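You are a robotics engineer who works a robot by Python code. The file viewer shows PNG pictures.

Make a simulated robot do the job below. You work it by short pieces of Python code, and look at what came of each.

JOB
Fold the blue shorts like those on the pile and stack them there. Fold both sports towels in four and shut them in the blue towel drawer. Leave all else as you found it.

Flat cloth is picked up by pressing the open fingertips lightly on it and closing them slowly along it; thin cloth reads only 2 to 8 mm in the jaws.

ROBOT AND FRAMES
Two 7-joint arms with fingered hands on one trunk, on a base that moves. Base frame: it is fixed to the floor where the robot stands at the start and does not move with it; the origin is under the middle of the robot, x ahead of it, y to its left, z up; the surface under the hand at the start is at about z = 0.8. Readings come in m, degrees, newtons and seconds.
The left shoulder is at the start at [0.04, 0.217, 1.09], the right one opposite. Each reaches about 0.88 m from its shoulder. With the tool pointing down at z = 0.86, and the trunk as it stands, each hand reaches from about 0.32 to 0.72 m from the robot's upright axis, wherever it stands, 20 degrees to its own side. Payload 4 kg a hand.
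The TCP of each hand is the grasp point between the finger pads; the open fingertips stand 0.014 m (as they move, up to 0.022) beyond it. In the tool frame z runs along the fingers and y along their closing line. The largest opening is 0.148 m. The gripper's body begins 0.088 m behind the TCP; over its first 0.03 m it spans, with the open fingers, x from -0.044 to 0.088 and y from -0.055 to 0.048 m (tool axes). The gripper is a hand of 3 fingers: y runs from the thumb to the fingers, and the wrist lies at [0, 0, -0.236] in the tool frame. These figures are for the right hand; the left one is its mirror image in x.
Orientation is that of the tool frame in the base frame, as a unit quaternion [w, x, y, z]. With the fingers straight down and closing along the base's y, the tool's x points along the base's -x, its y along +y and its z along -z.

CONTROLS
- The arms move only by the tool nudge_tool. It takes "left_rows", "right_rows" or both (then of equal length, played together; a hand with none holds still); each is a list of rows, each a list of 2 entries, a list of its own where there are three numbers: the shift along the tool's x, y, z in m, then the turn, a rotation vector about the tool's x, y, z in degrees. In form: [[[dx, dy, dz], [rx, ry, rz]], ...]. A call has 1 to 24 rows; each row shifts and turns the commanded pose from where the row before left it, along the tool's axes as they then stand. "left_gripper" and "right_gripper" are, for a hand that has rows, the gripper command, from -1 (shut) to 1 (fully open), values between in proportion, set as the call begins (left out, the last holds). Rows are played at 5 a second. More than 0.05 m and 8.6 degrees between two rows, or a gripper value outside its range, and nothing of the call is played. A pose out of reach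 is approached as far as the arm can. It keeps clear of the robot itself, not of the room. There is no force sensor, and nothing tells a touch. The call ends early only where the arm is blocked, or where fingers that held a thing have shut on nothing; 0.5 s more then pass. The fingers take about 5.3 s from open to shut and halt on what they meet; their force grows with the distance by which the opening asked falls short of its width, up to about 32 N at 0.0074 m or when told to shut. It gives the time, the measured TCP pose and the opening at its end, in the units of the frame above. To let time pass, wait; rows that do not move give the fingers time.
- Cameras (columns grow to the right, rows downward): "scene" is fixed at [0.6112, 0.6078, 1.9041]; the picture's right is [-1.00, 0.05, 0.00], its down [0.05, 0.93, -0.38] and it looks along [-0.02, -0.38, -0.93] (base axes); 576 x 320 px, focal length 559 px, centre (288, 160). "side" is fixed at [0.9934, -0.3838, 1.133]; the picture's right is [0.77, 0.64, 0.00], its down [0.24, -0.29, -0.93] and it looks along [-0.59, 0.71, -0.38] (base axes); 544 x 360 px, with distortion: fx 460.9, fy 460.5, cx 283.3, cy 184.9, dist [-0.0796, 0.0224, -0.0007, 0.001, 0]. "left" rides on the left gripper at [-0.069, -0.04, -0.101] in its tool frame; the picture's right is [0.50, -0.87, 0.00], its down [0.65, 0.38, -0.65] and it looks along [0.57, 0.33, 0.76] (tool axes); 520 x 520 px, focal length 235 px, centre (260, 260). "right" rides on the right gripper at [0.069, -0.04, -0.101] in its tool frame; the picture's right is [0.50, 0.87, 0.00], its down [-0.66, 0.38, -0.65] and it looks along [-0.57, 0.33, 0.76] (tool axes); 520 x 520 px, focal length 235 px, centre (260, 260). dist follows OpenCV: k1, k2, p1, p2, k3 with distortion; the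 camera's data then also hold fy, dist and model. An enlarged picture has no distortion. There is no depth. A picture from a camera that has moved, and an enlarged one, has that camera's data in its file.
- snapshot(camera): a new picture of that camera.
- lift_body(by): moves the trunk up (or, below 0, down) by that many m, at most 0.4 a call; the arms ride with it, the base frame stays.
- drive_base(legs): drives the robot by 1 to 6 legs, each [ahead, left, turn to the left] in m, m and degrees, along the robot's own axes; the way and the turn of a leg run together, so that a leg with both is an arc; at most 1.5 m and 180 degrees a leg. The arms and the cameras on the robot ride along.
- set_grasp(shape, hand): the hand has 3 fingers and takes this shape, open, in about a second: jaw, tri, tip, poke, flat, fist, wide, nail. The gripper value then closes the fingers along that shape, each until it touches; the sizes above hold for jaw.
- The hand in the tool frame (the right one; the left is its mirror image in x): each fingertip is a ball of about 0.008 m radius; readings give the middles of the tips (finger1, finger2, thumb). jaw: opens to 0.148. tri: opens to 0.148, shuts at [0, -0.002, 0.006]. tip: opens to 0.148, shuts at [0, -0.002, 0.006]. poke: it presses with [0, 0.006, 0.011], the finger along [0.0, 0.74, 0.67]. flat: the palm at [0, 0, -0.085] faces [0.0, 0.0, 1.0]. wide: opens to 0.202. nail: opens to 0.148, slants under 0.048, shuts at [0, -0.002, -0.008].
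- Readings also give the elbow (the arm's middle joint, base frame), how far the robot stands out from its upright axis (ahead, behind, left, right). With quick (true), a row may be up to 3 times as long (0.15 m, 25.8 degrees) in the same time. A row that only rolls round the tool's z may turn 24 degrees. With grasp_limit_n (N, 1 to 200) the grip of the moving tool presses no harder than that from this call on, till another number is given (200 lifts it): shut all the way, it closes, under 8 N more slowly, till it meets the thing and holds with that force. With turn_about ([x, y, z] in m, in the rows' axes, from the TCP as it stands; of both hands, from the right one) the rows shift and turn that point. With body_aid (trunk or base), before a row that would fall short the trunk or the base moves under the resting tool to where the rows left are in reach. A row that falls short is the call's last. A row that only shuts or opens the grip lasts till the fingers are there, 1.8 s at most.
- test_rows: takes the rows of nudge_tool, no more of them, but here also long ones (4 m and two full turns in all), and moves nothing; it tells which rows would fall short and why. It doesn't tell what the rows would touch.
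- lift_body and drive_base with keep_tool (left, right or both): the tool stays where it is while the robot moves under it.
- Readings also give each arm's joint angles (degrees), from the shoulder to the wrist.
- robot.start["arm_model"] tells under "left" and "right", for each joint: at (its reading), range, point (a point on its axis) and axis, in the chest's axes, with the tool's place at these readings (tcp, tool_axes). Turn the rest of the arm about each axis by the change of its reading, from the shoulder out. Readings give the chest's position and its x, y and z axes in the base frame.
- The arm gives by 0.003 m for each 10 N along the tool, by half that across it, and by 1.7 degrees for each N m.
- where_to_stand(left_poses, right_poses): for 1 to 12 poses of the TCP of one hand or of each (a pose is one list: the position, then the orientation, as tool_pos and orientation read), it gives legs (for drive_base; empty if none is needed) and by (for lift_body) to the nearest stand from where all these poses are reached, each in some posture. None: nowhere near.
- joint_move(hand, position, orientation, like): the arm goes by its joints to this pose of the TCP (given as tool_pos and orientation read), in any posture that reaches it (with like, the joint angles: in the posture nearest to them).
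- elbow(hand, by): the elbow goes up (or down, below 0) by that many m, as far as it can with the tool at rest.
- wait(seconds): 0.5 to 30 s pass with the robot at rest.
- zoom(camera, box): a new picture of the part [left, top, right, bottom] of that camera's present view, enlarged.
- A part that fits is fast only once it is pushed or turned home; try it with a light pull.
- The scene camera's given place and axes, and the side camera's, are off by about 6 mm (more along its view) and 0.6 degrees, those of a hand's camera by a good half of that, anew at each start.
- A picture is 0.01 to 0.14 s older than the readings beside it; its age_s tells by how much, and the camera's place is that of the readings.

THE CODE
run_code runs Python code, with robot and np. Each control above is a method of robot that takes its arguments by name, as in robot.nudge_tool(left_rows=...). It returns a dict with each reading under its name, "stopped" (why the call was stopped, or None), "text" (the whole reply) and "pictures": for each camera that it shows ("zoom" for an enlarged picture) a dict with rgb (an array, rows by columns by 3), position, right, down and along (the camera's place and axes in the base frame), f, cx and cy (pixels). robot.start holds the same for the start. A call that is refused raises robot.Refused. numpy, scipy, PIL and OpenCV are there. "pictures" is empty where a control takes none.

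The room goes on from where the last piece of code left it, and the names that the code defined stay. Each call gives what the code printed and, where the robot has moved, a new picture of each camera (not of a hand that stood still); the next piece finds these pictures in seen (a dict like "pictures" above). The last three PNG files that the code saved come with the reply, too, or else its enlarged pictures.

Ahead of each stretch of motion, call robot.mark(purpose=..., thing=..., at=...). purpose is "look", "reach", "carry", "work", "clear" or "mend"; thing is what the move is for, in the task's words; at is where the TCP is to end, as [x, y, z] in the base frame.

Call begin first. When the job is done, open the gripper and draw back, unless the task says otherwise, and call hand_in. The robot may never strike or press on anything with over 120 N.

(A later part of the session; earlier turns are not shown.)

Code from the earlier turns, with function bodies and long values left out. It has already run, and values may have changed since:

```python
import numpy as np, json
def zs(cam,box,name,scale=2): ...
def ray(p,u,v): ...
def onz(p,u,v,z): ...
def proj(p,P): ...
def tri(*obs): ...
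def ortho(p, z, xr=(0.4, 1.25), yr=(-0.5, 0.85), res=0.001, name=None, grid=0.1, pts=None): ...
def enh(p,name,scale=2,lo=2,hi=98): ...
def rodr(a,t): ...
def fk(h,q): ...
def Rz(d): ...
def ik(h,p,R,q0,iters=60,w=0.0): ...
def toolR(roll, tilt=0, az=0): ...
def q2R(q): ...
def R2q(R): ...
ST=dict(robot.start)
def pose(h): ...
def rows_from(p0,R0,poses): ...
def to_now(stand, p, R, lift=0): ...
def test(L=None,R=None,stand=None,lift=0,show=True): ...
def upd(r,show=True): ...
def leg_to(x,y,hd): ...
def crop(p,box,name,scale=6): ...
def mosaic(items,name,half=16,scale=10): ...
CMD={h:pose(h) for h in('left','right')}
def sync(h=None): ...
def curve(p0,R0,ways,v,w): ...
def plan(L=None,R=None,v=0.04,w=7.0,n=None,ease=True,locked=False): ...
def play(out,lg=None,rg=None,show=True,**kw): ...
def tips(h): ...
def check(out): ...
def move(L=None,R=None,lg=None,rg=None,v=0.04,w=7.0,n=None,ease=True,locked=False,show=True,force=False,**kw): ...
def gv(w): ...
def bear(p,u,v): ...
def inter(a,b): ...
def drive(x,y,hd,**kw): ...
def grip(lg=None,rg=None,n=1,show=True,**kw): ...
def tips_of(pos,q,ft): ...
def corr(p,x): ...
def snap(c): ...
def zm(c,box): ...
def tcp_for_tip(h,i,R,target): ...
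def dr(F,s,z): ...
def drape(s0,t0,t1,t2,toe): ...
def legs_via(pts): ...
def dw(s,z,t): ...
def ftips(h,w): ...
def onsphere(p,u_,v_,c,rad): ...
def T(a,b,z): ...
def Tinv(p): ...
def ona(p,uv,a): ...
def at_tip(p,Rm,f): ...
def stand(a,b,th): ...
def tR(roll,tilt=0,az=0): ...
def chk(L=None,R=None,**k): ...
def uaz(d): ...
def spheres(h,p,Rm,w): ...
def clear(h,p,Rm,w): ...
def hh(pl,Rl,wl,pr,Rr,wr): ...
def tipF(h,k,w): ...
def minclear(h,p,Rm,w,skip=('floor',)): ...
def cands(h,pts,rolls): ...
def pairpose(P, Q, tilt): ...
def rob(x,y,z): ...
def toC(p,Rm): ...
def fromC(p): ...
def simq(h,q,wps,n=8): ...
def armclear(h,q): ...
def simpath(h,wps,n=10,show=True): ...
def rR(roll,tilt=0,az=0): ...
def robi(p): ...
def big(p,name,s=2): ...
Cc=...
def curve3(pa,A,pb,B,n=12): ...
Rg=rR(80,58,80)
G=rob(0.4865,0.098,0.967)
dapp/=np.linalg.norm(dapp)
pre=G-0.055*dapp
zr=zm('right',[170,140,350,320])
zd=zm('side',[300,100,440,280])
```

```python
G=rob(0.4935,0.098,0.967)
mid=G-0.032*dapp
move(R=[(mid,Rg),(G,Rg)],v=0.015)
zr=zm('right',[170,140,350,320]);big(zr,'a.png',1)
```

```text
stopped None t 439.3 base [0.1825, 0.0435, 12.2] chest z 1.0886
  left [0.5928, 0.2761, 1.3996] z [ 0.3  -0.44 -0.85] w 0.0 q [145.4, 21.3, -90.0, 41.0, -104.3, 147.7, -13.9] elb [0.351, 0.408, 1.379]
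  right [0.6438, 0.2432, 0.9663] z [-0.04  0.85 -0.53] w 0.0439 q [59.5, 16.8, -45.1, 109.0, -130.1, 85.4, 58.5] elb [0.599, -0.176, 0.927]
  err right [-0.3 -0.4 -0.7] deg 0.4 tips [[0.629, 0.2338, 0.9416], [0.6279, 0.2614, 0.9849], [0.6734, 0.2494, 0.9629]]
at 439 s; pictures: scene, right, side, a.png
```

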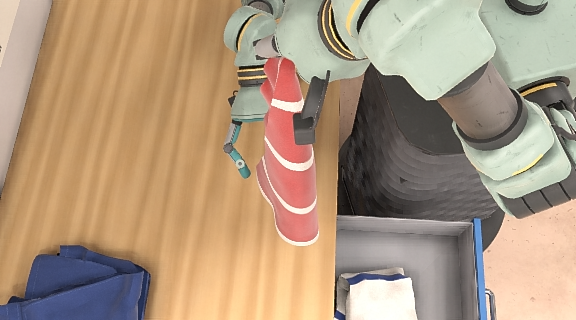

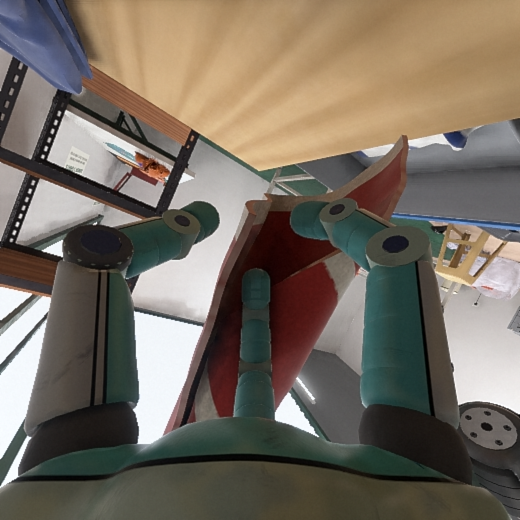

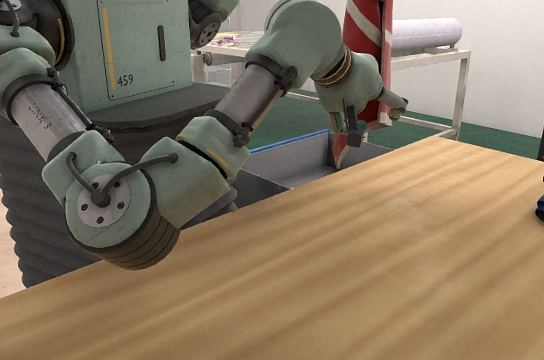

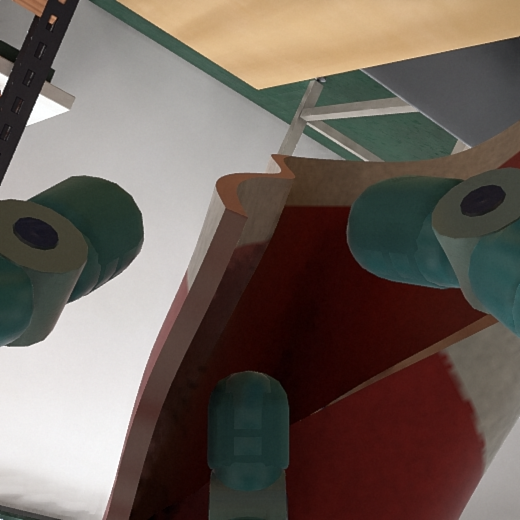

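```python
zr=zm('right',[200,160,320,280]);big(zr,'a.png',2)
zd=zm('side',[340,80,420,150]);big(zd,'b.png',2)
zsn=zm('scene',[215,130,335,250]);big(zsn,'c.png',2)
print(proj(zd,Cc)*2,proj(zd,rob(0.4967,0.0707,0.9538))*2,proj(zr,rob(0.4967,0.0707,0.9538))*2)
```

```text
[394.06976139 431.72160857] [454.54934129 434.15485113] [631.81185097 561.00894307]
at 441 s; pictures: a.png, b.png, c.png
```

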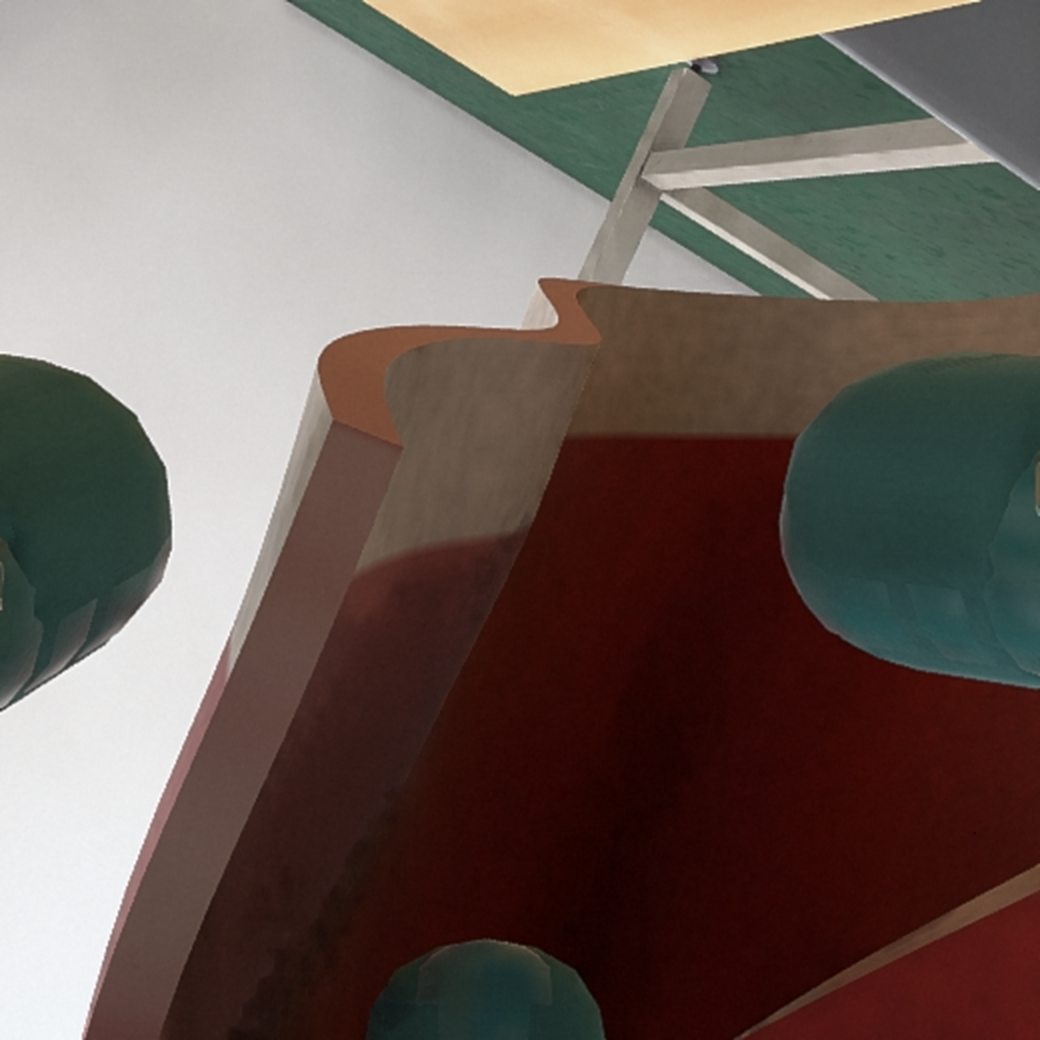

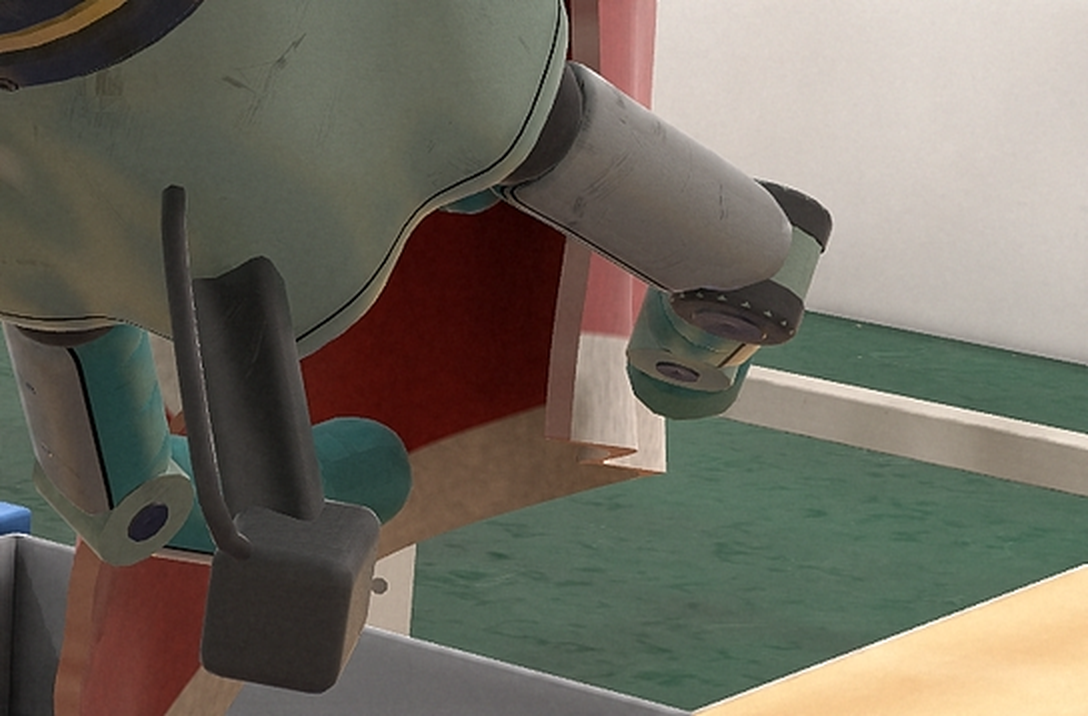

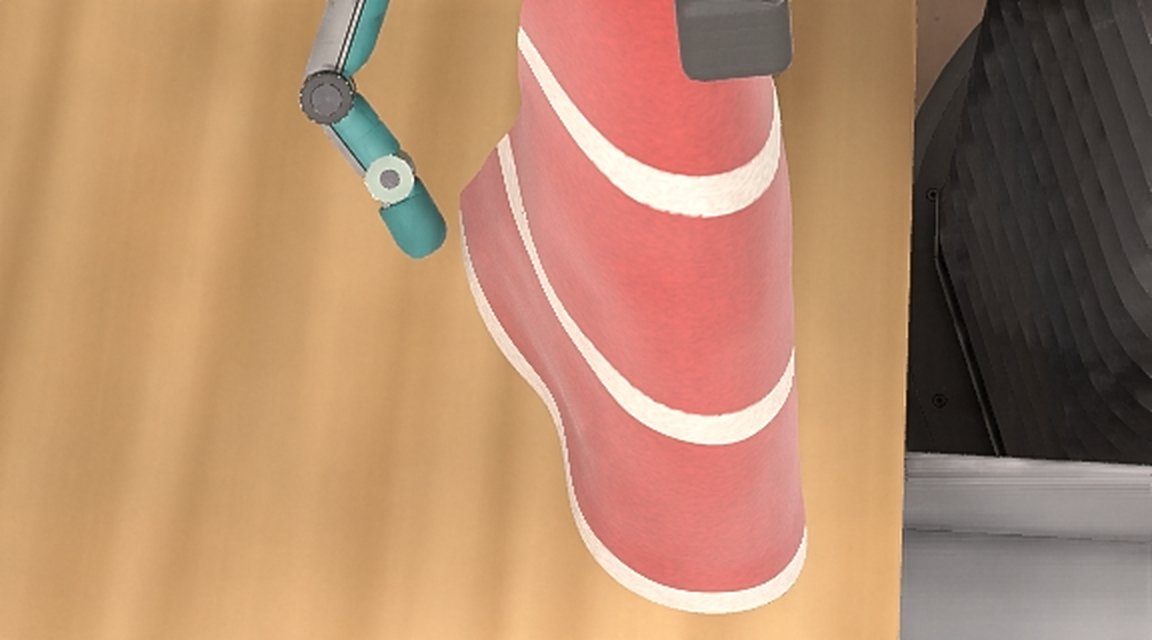

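```python
p,Rm=pose('right')
for nme,a,b in [('C',(557,438),(367,432)),('stripe top',(560,335),(290,620))]:
    X,r_=tri((zd,a[0]/2,a[1]/2),(zr,b[0]/2,b[1]/2));print(nme,robi(X).round(4),np.round(r_,4))
    print('   in tool',(Rm.T@(X-p)).round(4))
print(proj(zd,tips('right'))*2)
```

```text
C [0.5108 0.0761 0.9535] [0.0002 0.0002]
   in tool [ 0.0206 -0.0211 -0.0087]
stripe top [0.5089 0.085  0.9654] [0.0023 0.0023]
   in tool [ 0.0061 -0.0177 -0.0079]
[[366.29404238 465.01384055]
 [471.95884522 158.98540408]
 [686.24735299 357.2870136 ]]
at 441 s; pictures: none, as the robot has not moved
```

```python
G2=CMD['right'][0]+Rg@np.array([0,-0.006,0.005])
move(R=[(G2,Rg)],n=3,rg=-1,grasp_limit_n=16,show=False)
grip(rg=-1,n=1)
print(ST['right_width'],ST['right_fingertips'])
zr=zm('right',[180,150,340,310]);big(zr,'a.png',2)
zd=zm('side',[340,80,420,150]);big(zd,'b.png',2)
```

```text
stopped None t 443.4 base [0.1825, 0.0435, 12.2] chest z 1.0886
  left [0.5929, 0.276, 1.3995] z [ 0.3  -0.44 -0.85] w 0.0 q [145.4, 21.3, -90.0, 41.0, -104.3, 147.6, -13.9] elb [0.351, 0.408, 1.378]
  right [0.65, 0.2474, 0.9643] z [-0.04  0.85 -0.53] w 0.0 q [59.7, 16.3, -45.3, 107.2, -129.8, 84.9, 57.4] elb [0.599, -0.172, 0.928]
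  tips right [[0.0073, 0.0038, 0.0076], [-0.0089, 0.0051, 0.0084], [0.0001, -0.0113, 0.0073]] err [ 0.  -0.6 -0.1]
0.0 [[0.0073, 0.0038, 0.0076], [-0.0089, 0.0051, 0.0084], [0.0001, -0.0113, 0.0073]]
at 444 s; pictures: scene, right, side, a.png, b.png
```

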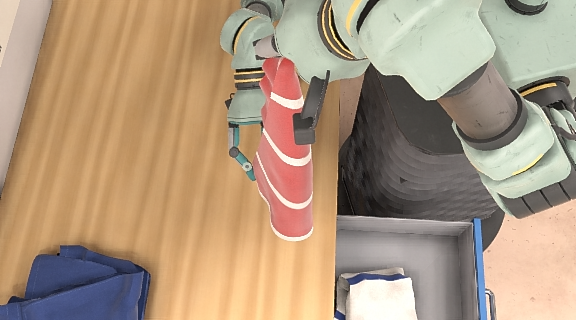

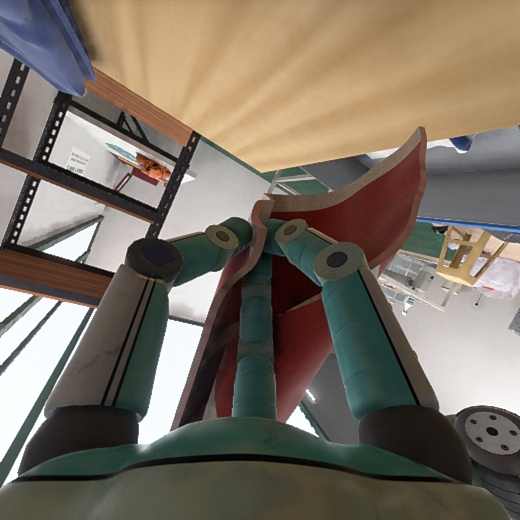

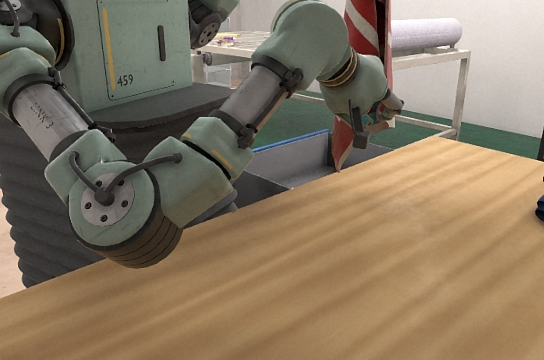

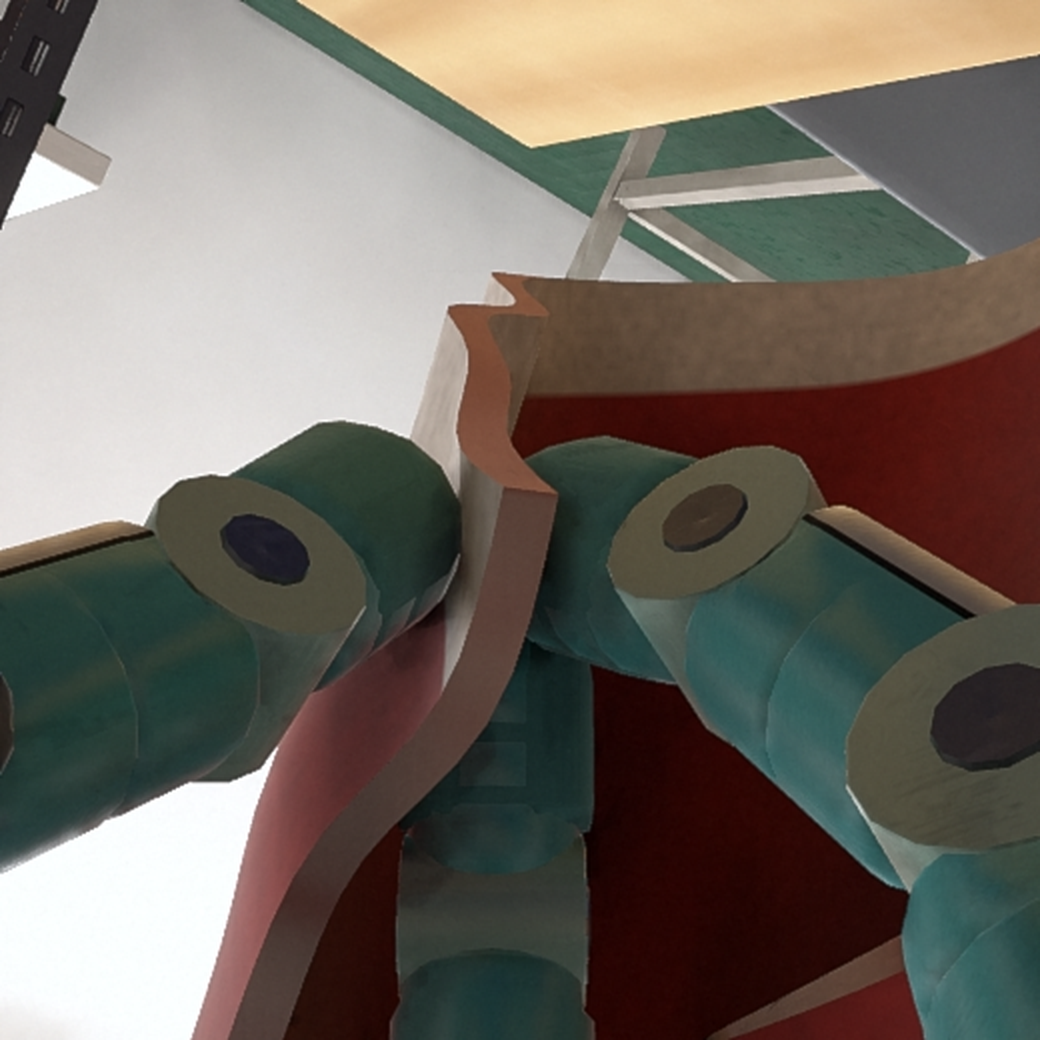

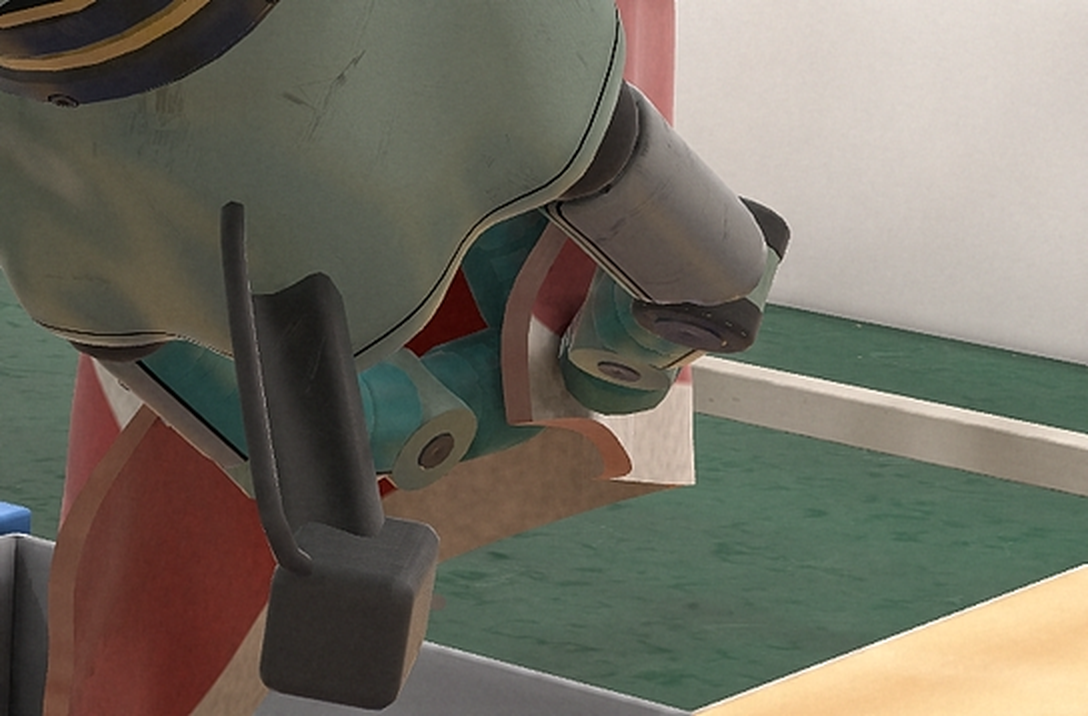

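```python
p,Rm=pose('right')
X,r_=tri((zd,519/2,423/2),(zr,530/2,490/2));print('C in tool',(Rm.T@(X-p)).round(4),r_)
PL=snap('left');big(PL,'a.png',2)
zsn=zm('scene',[230,20,350,140]);big(zsn,'c.png',2)
p,Rm=pose('left');print((Rz(-12.2)@Rm).round(2),ST['left_fingertips'])
```

```text
C in tool [ 0.0218 -0.0116 -0.0175] [0.0016001728512538347, 0.0016001728512538543]
[[-0.02 -0.98  0.2 ]
 [-0.87 -0.08 -0.49]
 [ 0.5  -0.18 -0.85]] [[-0.0056, 0.0046, 0.008], [0.0044, 0.0068, 0.0065], [-0.0001, -0.0114, 0.0068]]
at 445 s; pictures: a.png, c.png
```

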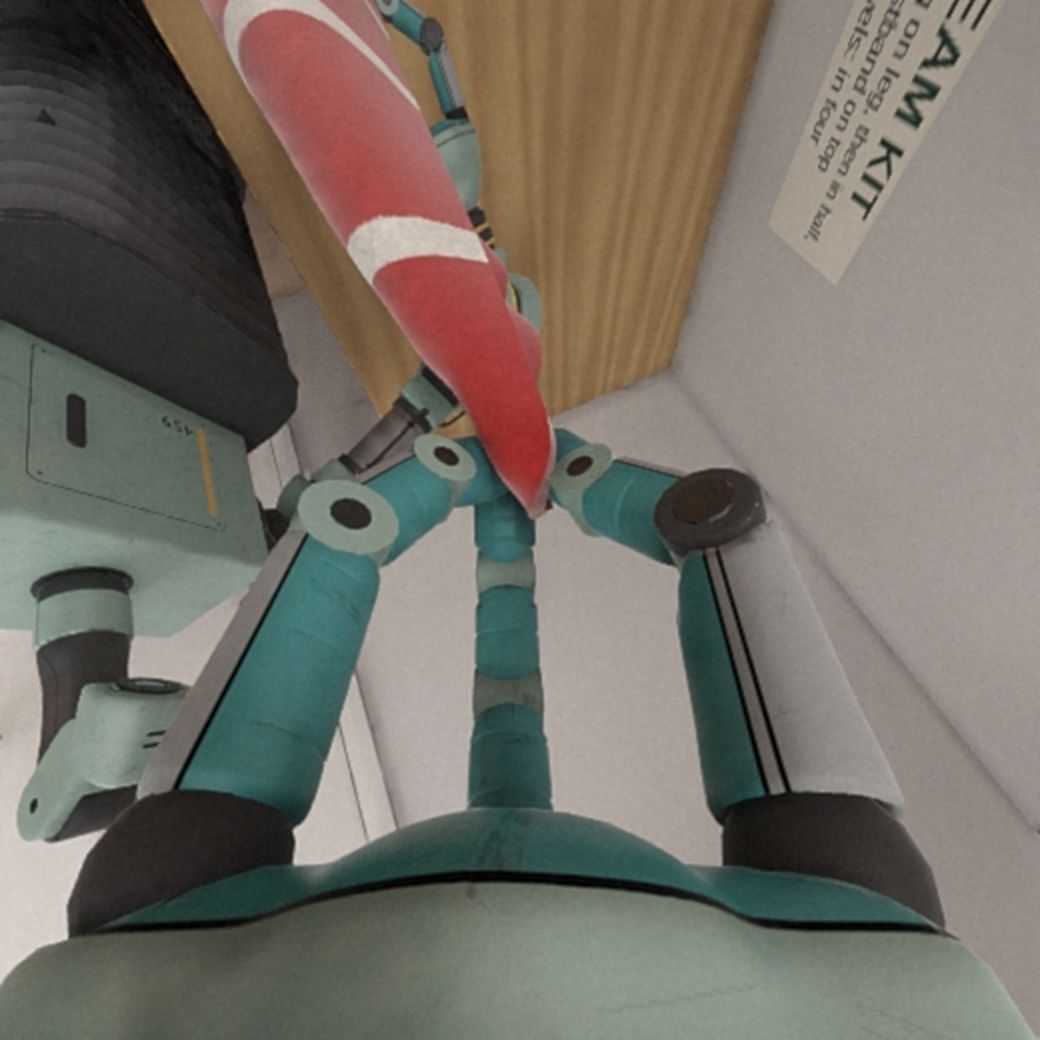

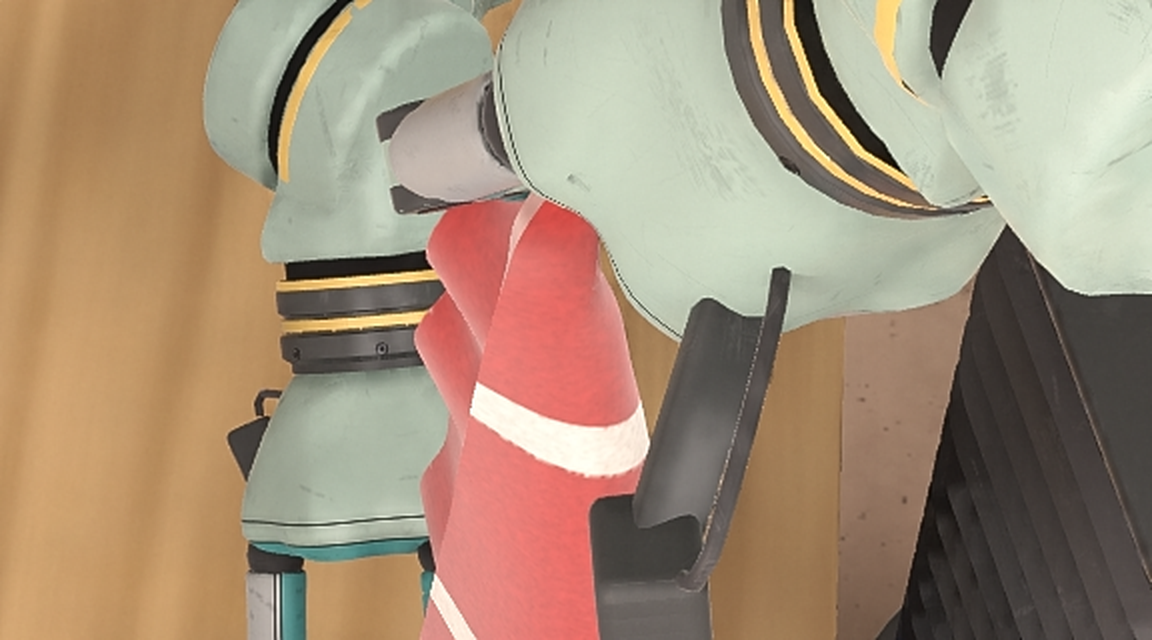

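```python
def lean(roll,fx,fy):
    t=np.hypot(fx,fy);return rR(roll,t,np.degrees(np.arctan2(fy,fx)))
for (r1,f1) in [(-85,(5,14)),(-70,(0,0)),(-70,(0,-15)),(-60,(0,-25))]:
    print('opt',r1,f1)
    simpath('left',[(rob(0.45,0.16,1.36),lean(30,10,-20)),(rob(0.46,0.2,1.26),lean(-30,5,-10)),(rob(0.47,0.228,1.16),lean(r1,*f1))])
```

```text
opt -85 (5, 14)
   left [147.0, 23.0, -100.0, 49.0, -103.0, 147.0, -78.0] 0.0002 elbow [-0.171, 0.402, 1.377]
   left [142.0, 32.0, -103.0, 69.0, -101.0, 138.0, -129.0] 0.0 elbow [-0.176, 0.453, 1.342]
   left [146.0, 27.0, -124.0, 89.0, -97.0, 121.0, -169.0] 0.0081 elbow [-0.174, 0.43, 1.36]
  min clear {'table': 0.459, 'front': 0.438, 'near': 0.449, 'far': 0.511, 'wall': 0.81}
opt -70 (0, 0)
   left [147.0, 23.0, -100.0, 49.0, -103.0, 147.0, -78.0] 0.0002 elbow [-0.171, 0.402, 1.377]
   left [142.0, 32.0, -103.0, 69.0, -101.0, 138.0, -129.0] 0.0 elbow [-0.176, 0.453, 1.342]
   left [136.0, 35.0, -109.0, 83.0, -102.0, 131.0, -162.0] 0.0003 elbow [-0.164, 0.478, 1.311]
  min clear {'table': 0.441, 'front': 0.418, 'near': 0.434, 'far': 0.485, 'wall': 0.848}
opt -70 (0, -15)
   left [147.0, 23.0, -100.0, 49.0, -103.0, 147.0, -78.0] 0.0002 elbow [-0.171, 0.402, 1.377]
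   left [142.0, 32.0, -103.0, 69.0, -101.0, 138.0, -129.0] 0.0 elbow [-0.176, 0.453, 1.342]
   left [130.0, 43.0, -100.0, 83.0, -96.0, 126.0, -159.0] 0.0 elbow [-0.179, 0.515, 1.273]
  min clear {'table': 0.424, 'front': 0.392, 'near': 0.416, 'far': 0.452, 'wall': 0.848}
opt -60 (0, -25)
   left [147.0, 23.0, -100.0, 49.0, -103.0, 147.0, -78.0] 0.0002 elbow [-0.171, 0.402, 1.377]
   left [142.0, 32.0, -103.0, 69.0, -101.0, 138.0, -129.0] 0.0 elbow [-0.176, 0.453, 1.342]
   left [125.0, 47.0, -93.0, 83.0, -90.0, 122.0, -146.0] 0.0 elbow [-0.189, 0.536, 1.244]
  min clear {'table': 0.411, 'front': 0.373, 'near': 0.402, 'far': 0.422, 'wall': 0.848}
at 445 s; pictures: none, as the robot has not moved
```

```python
Lw=[(rob(0.45,0.16,1.37),lean(35,10,-22)),(rob(0.45,0.20,1.29),lean(-22,5,-15)),(rob(0.45,0.222,1.17),lean(-70,3,-10))]
Rw=[(rob(0.50,-0.03,1.0),lean(84,7,42)),(rob(0.475,-0.16,1.09),lean(88,5,24)),(rob(0.45,-0.222,1.17),lean(90,3,10))]
print(simpath('left',Lw),simpath('right',Rw))
out=plan(Lw,Rw,locked=True,v=0.035,w=7.5)
print(len(out['left']),[round(float(np.linalg.norm(a[0]-b[0])),3) for a,b in zip(out['left'],out['right'])])
r=chk(Lw,Rw,locked=True,v=0.035,w=7.5)
```

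```text
left [147.0, 22.0, -100.0, 45.0, -103.0, 149.0, -76.0] 0.0001 elbow [-0.17, 0.397, 1.379]
   left [144.0, 32.0, -103.0, 64.0, -100.0, 142.0, -124.0] 0.0001 elbow [-0.183, 0.451, 1.349]
   left [134.0, 43.0, -99.0, 89.0, -98.0, 127.0, -154.0] 0.0 elbow [-0.189, 0.51, 1.287]
  min clear {'table': 0.435, 'front': 0.401, 'near': 0.424, 'far': 0.461, 'wall': 0.848}
   right [73.0, 31.0, -47.0, 106.0, -119.0, 101.0, 45.0] 0.0 elbow [0.168, -0.242, 1.014]
   right [98.0, 42.0, -59.0, 100.0, -114.0, 125.0, 24.0] 0.0001 elbow [0.155, -0.307, 1.142]
   right [122.0, 42.0, -79.0, 89.0, -118.0, 145.0, 1.0] 0.0001 elbow [0.117, -0.316, 1.246]
  min clear {'table': 0.067, 'front': 0.538, 'near': 0.352, 'far': 0.626, 'wall': 0.171}
0.401 0.067
23 [0.44, 0.439, 0.436, 0.433, 0.429, 0.426, 0.422, 0.42, 0.417, 0.414, 0.411, 0.41, 0.409, 0.409, 0.411, 0.413, 0.415, 0.418, 0.421, 0.426, 0.432, 0.44, 0.444]
23 every row is in reach
at 445 s; pictures: scene, side
```

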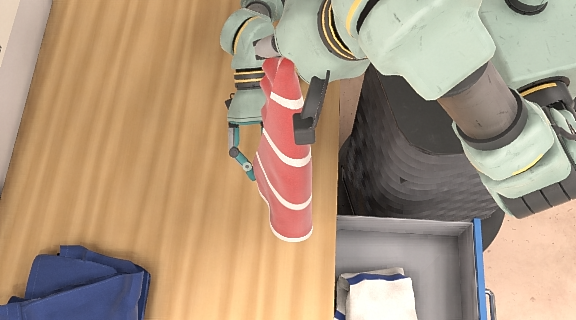

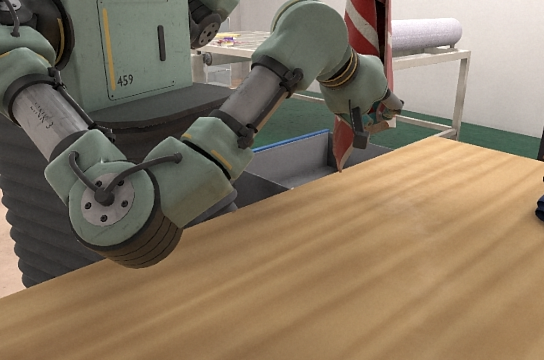

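```python
robot.mark(purpose='work',thing='red sports towel (spread it by its long edge)',at=Rw[-1][0].tolist())
move(Lw,Rw,locked=True,v=0.035,w=7.5)
ps=snap('scene');pd=snap('side');big(ps,'a.png');big(pd,'b.png')
```

```text
stopped None t 450.4 base [0.1825, 0.0435, 12.2] chest z 1.0877
  left [0.5748, 0.3553, 1.1692] z [ 0.08 -0.16 -0.98] w 0.0 q [134.5, 42.7, -99.0, 89.3, -97.7, 127.1, -153.8] elb [0.335, 0.528, 1.287]
  right [0.6694, -0.0795, 1.1696] z [ 0.02  0.18 -0.98] w 0.0 q [122.4, 42.6, -79.0, 89.7, -117.4, 144.4, 1.1] elb [0.554, -0.329, 1.248]
  err left [-0.6 -0.3 -0.8] deg 0.4 tips [[0.5808, 0.3559, 1.1631], [0.5747, 0.3626, 1.1606], [0.5657, 0.3481, 1.1627]]
  err right [ 0.1 -1.1 -0.4] deg 0.3 tips [[0.6661, -0.0847, 1.161], [0.6633, -0.0714, 1.1626], [0.6812, -0.0761, 1.163]]
at 451 s; pictures: scene, right, left, side, a.png, b.png
```

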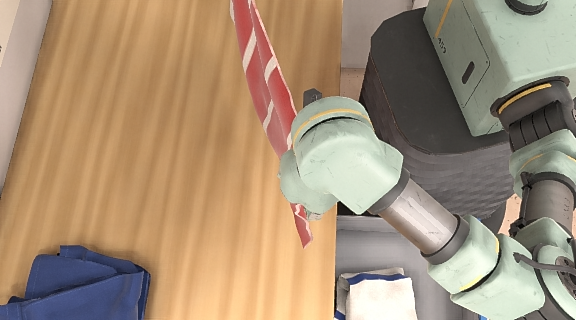

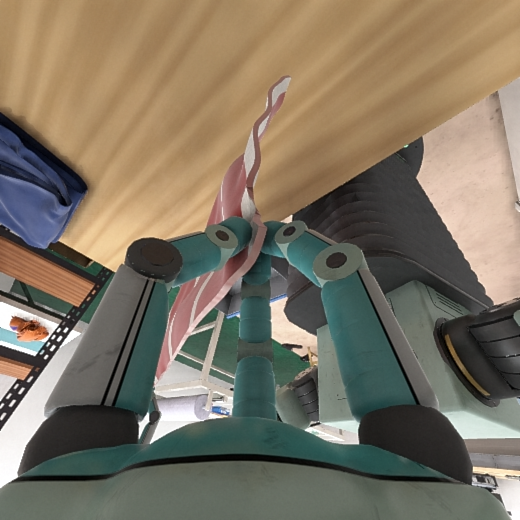

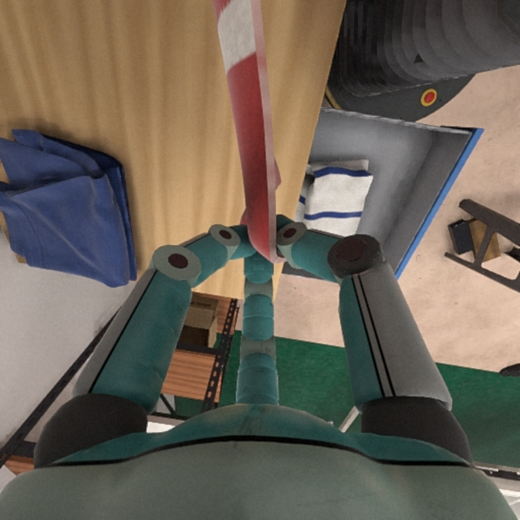

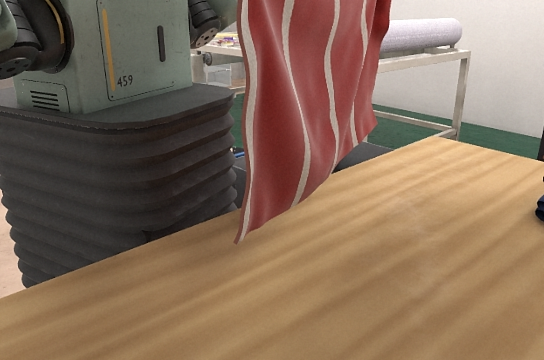

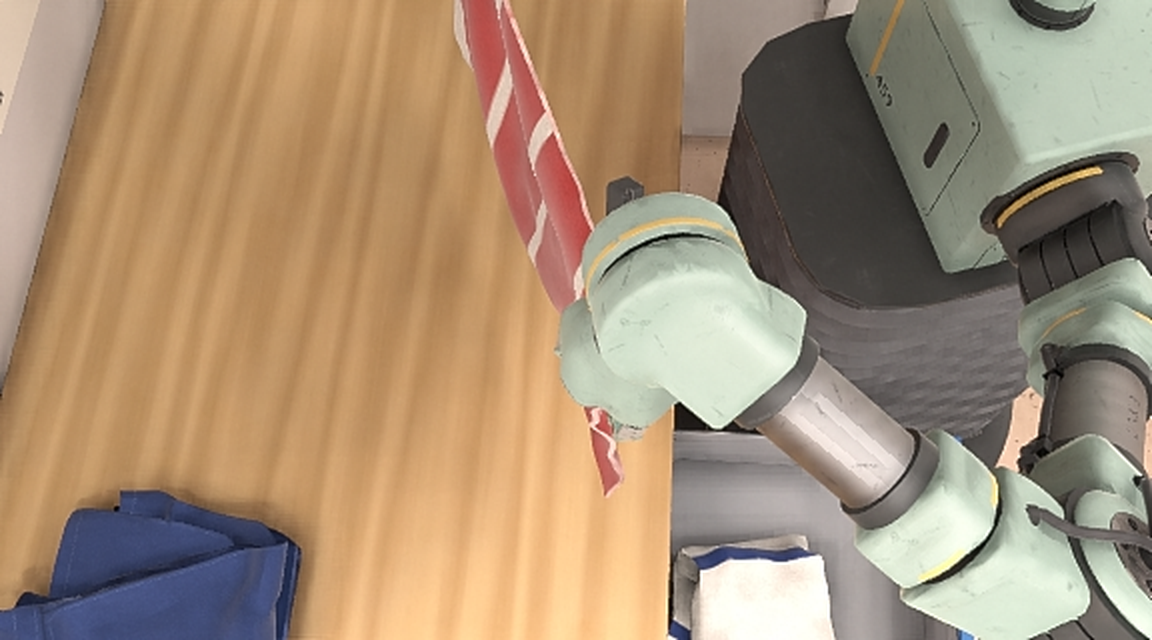

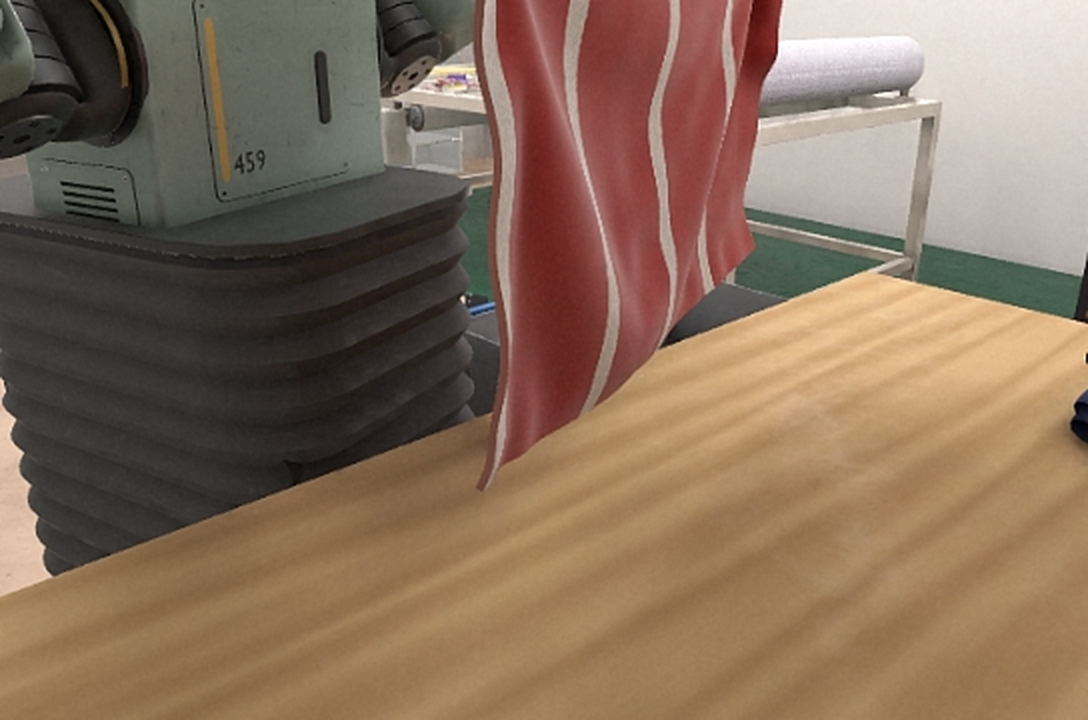

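```python
PR=snap('right');PL=snap('left');big(PR,'a.png');big(PL,'b.png')
X,r_=tri((pd,483/2,489/2),(PR,286,77));print('D',robi(X).round(3),r_)
X,r_=tri((pd,753/2,248/2),(ps,612/2,493/2));print('A',robi(X).round(3),r_)
for (rl,fl) in [(-70,(10,-8)),(-60,(20,5)),(-50,(21,21)),(-60,(25,-5))]:
    print(rl,fl);simpath('left',[(rob(0.45,0.226,1.085),lean(-70,5,-8)),(rob(0.61,0.226,0.935),lean(-65,12,-5)),(rob(0.475,0.226,0.828),lean(rl,*fl))])
simpath('right',[(rob(0.45,-0.226,1.085),lean(90,5,8)),(rob(0.61,-0.226,0.935),lean(90,12,5)),(rob(0.475,-0.226,0.828),lean(90,28,0))])
```

```text
D [ 0.467 -0.245  0.894] [0.0008400904084213711, 0.0008400904084215763]
A [0.453 0.241 0.906] [0.0021181384333195555, 0.002118138433319825]
-70 (10, -8)
   left [125.0, 48.0, -97.0, 103.0, -100.0, 115.0, -142.0] 0.0 elbow [-0.192, 0.538, 1.239]
   left [104.0, 38.0, -100.0, 83.0, -111.0, 93.0, -139.0] 0.0001 elbow [-0.101, 0.515, 1.159]
   left [94.0, 53.0, -101.0, 117.0, -121.0, 83.0, -119.0] 0.0 elbow [-0.177, 0.567, 1.1]
  min clear {'table': 0.198, 'front': 0.275, 'near': 0.252, 'far': 0.274, 'wall': 0.888}
-60 (20, 5)
   left [125.0, 48.0, -97.0, 103.0, -100.0, 115.0, -142.0] 0.0 elbow [-0.192, 0.538, 1.239]
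   left [104.0, 38.0, -100.0, 83.0, -111.0, 93.0, -139.0] 0.0001 elbow [-0.101, 0.515, 1.159]
   left [98.0, 47.0, -109.0, 126.0, -142.0, 93.0, -95.0] 0.0001 elbow [-0.144, 0.55, 1.115]
  min clear {'table': 0.189, 'front': 0.297, 'near': 0.226, 'far': 0.294, 'wall': 0.827}
-50 (21, 21)
   left [125.0, 48.0, -97.0, 103.0, -100.0, 115.0, -142.0] 0.0 elbow [-0.192, 0.538, 1.239]
   left [104.0, 38.0, -100.0, 83.0, -111.0, 93.0, -139.0] 0.0001 elbow [-0.101, 0.515, 1.159]
   left [101.0, 35.0, -117.0, 124.0, -150.0, 109.0, -82.0] 0.0001 elbow [-0.081, 0.503, 1.139]
  min clear {'table': 0.173, 'front': 0.323, 'near': 0.206, 'far': 0.331, 'wall': 0.766}
-60 (25, -5)
   left [125.0, 48.0, -97.0, 103.0, -100.0, 115.0, -142.0] 0.0 elbow [-0.192, 0.538, 1.239]
   left [104.0, 38.0, -100.0, 83.0, -111.0, 93.0, -139.0] 0.0001 elbow [-0.101, 0.515, 1.159]
   left [92.0, 56.0, -103.0, 130.0, -144.0, 83.0, -94.0] 0.0001 elbow [-0.192, 0.573, 1.09]
  min clear {'table': 0.181, 'front': 0.262, 'near': 0.226, 'far': 0.264, 'wall': 0.859}
   right [110.0, 47.0, -74.0, 103.0, -120.0, 135.0, 13.0] 0.0 elbow [0.131, -0.338, 1.186]
   right [91.0, 38.0, -77.0, 83.0, -132.0, 111.0, 9.0] 0.0001 elbow [0.168, -0.276, 1.101]
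   right [74.0, 53.0, -81.0, 132.0, -161.0, 106.0, 44.0] 0.0001 elbow [0.124, -0.368, 1.024]
  min clear {'table': 0.156, 'front': 0.541, 'near': 0.396, 'far': 0.726, 'wall': 0.119}
at 454 s; pictures: a.png, b.png
```

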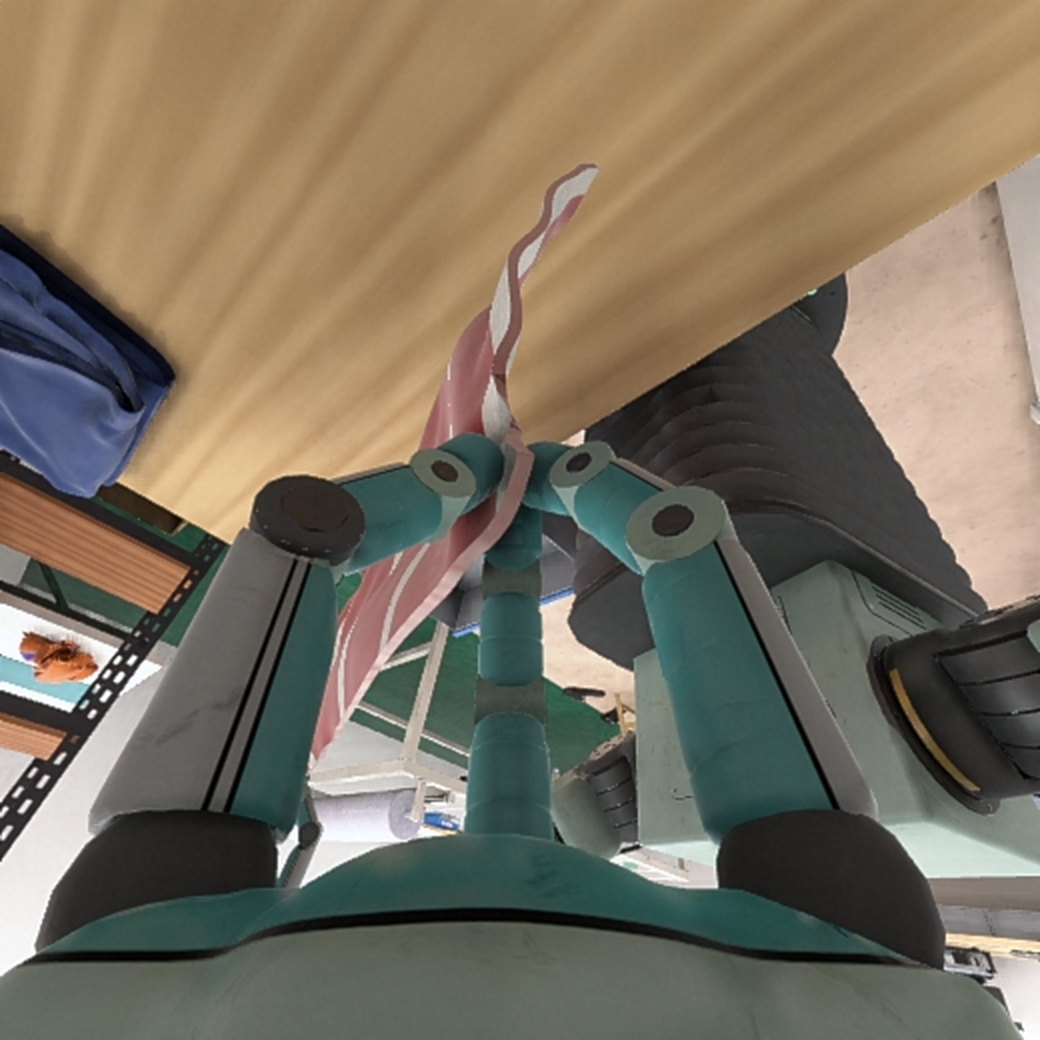

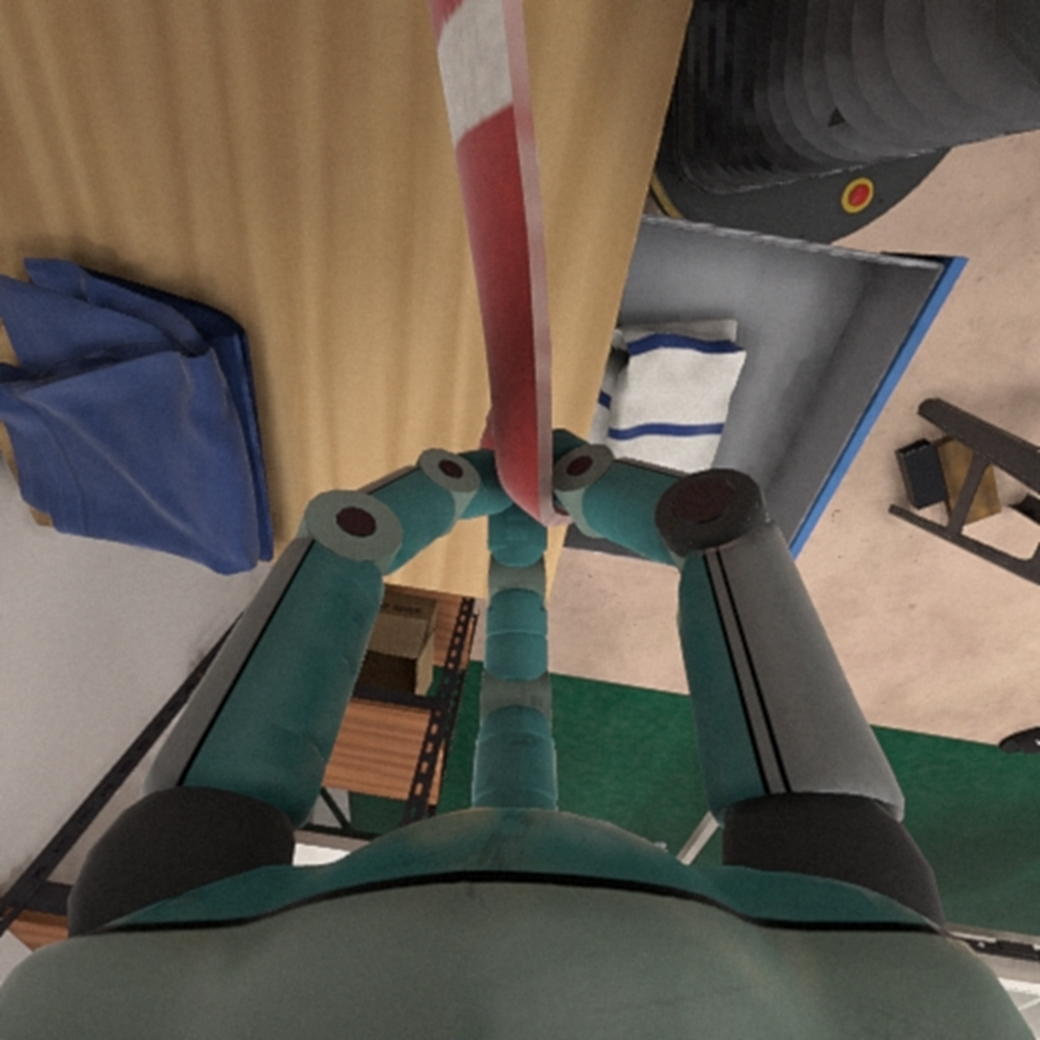

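```python
path=[(0.452,1.10,3),(0.50,1.052,6),(0.57,0.995,10),(0.64,0.935,13)]
Lw=[(rob(x,0.226,z),lean(-70,f,-8)) for x,z,f in path]
Rw=[(rob(x,-0.226,z),lean(90,f,8)) for x,z,f in path]
assert simpath('left',Lw,show=False)>0.05 and simpath('right',Rw,show=False)>0.05
robot.mark(purpose='work',thing='red sports towel (first fold: lay the lower half)',at=Rw[-1][0].tolist())
move(Lw,Rw,locked=True,v=0.022)
ps=snap('scene');pd=snap('side');big(ps,'a.png');big(pd,'b.png')
```

```text
stopped None t 457.3 base [0.1825, 0.0435, 12.2] chest z 1.088
  left [0.7591, 0.399, 0.9337] z [ 0.24 -0.09 -0.97] w 0.0 q [102.9, 36.6, -99.0, 76.5, -108.7, 90.8, -147.7] elb [0.435, 0.517, 1.154]
  right [0.8561, -0.0431, 0.9343] z [ 0.19  0.18 -0.97] w 0.0 q [90.5, 36.1, -75.8, 76.3, -130.1, 108.2, 4.5] elb [0.616, -0.281, 1.099]
  err left [-1.2 -0.6 -1.3] deg 0.3 tips [[0.766, 0.4001, 0.9287], [0.7602, 0.4069, 0.9257], [0.7514, 0.3922, 0.9253]]
  err right [ 0.3 -1.  -0.7] deg 0.5 tips [[0.8543, -0.0483, 0.9252], [0.8513, -0.035, 0.9264], [0.8688, -0.0398, 0.9298]]
at 457 s; pictures: scene, right, left, side, a.png, b.png
```

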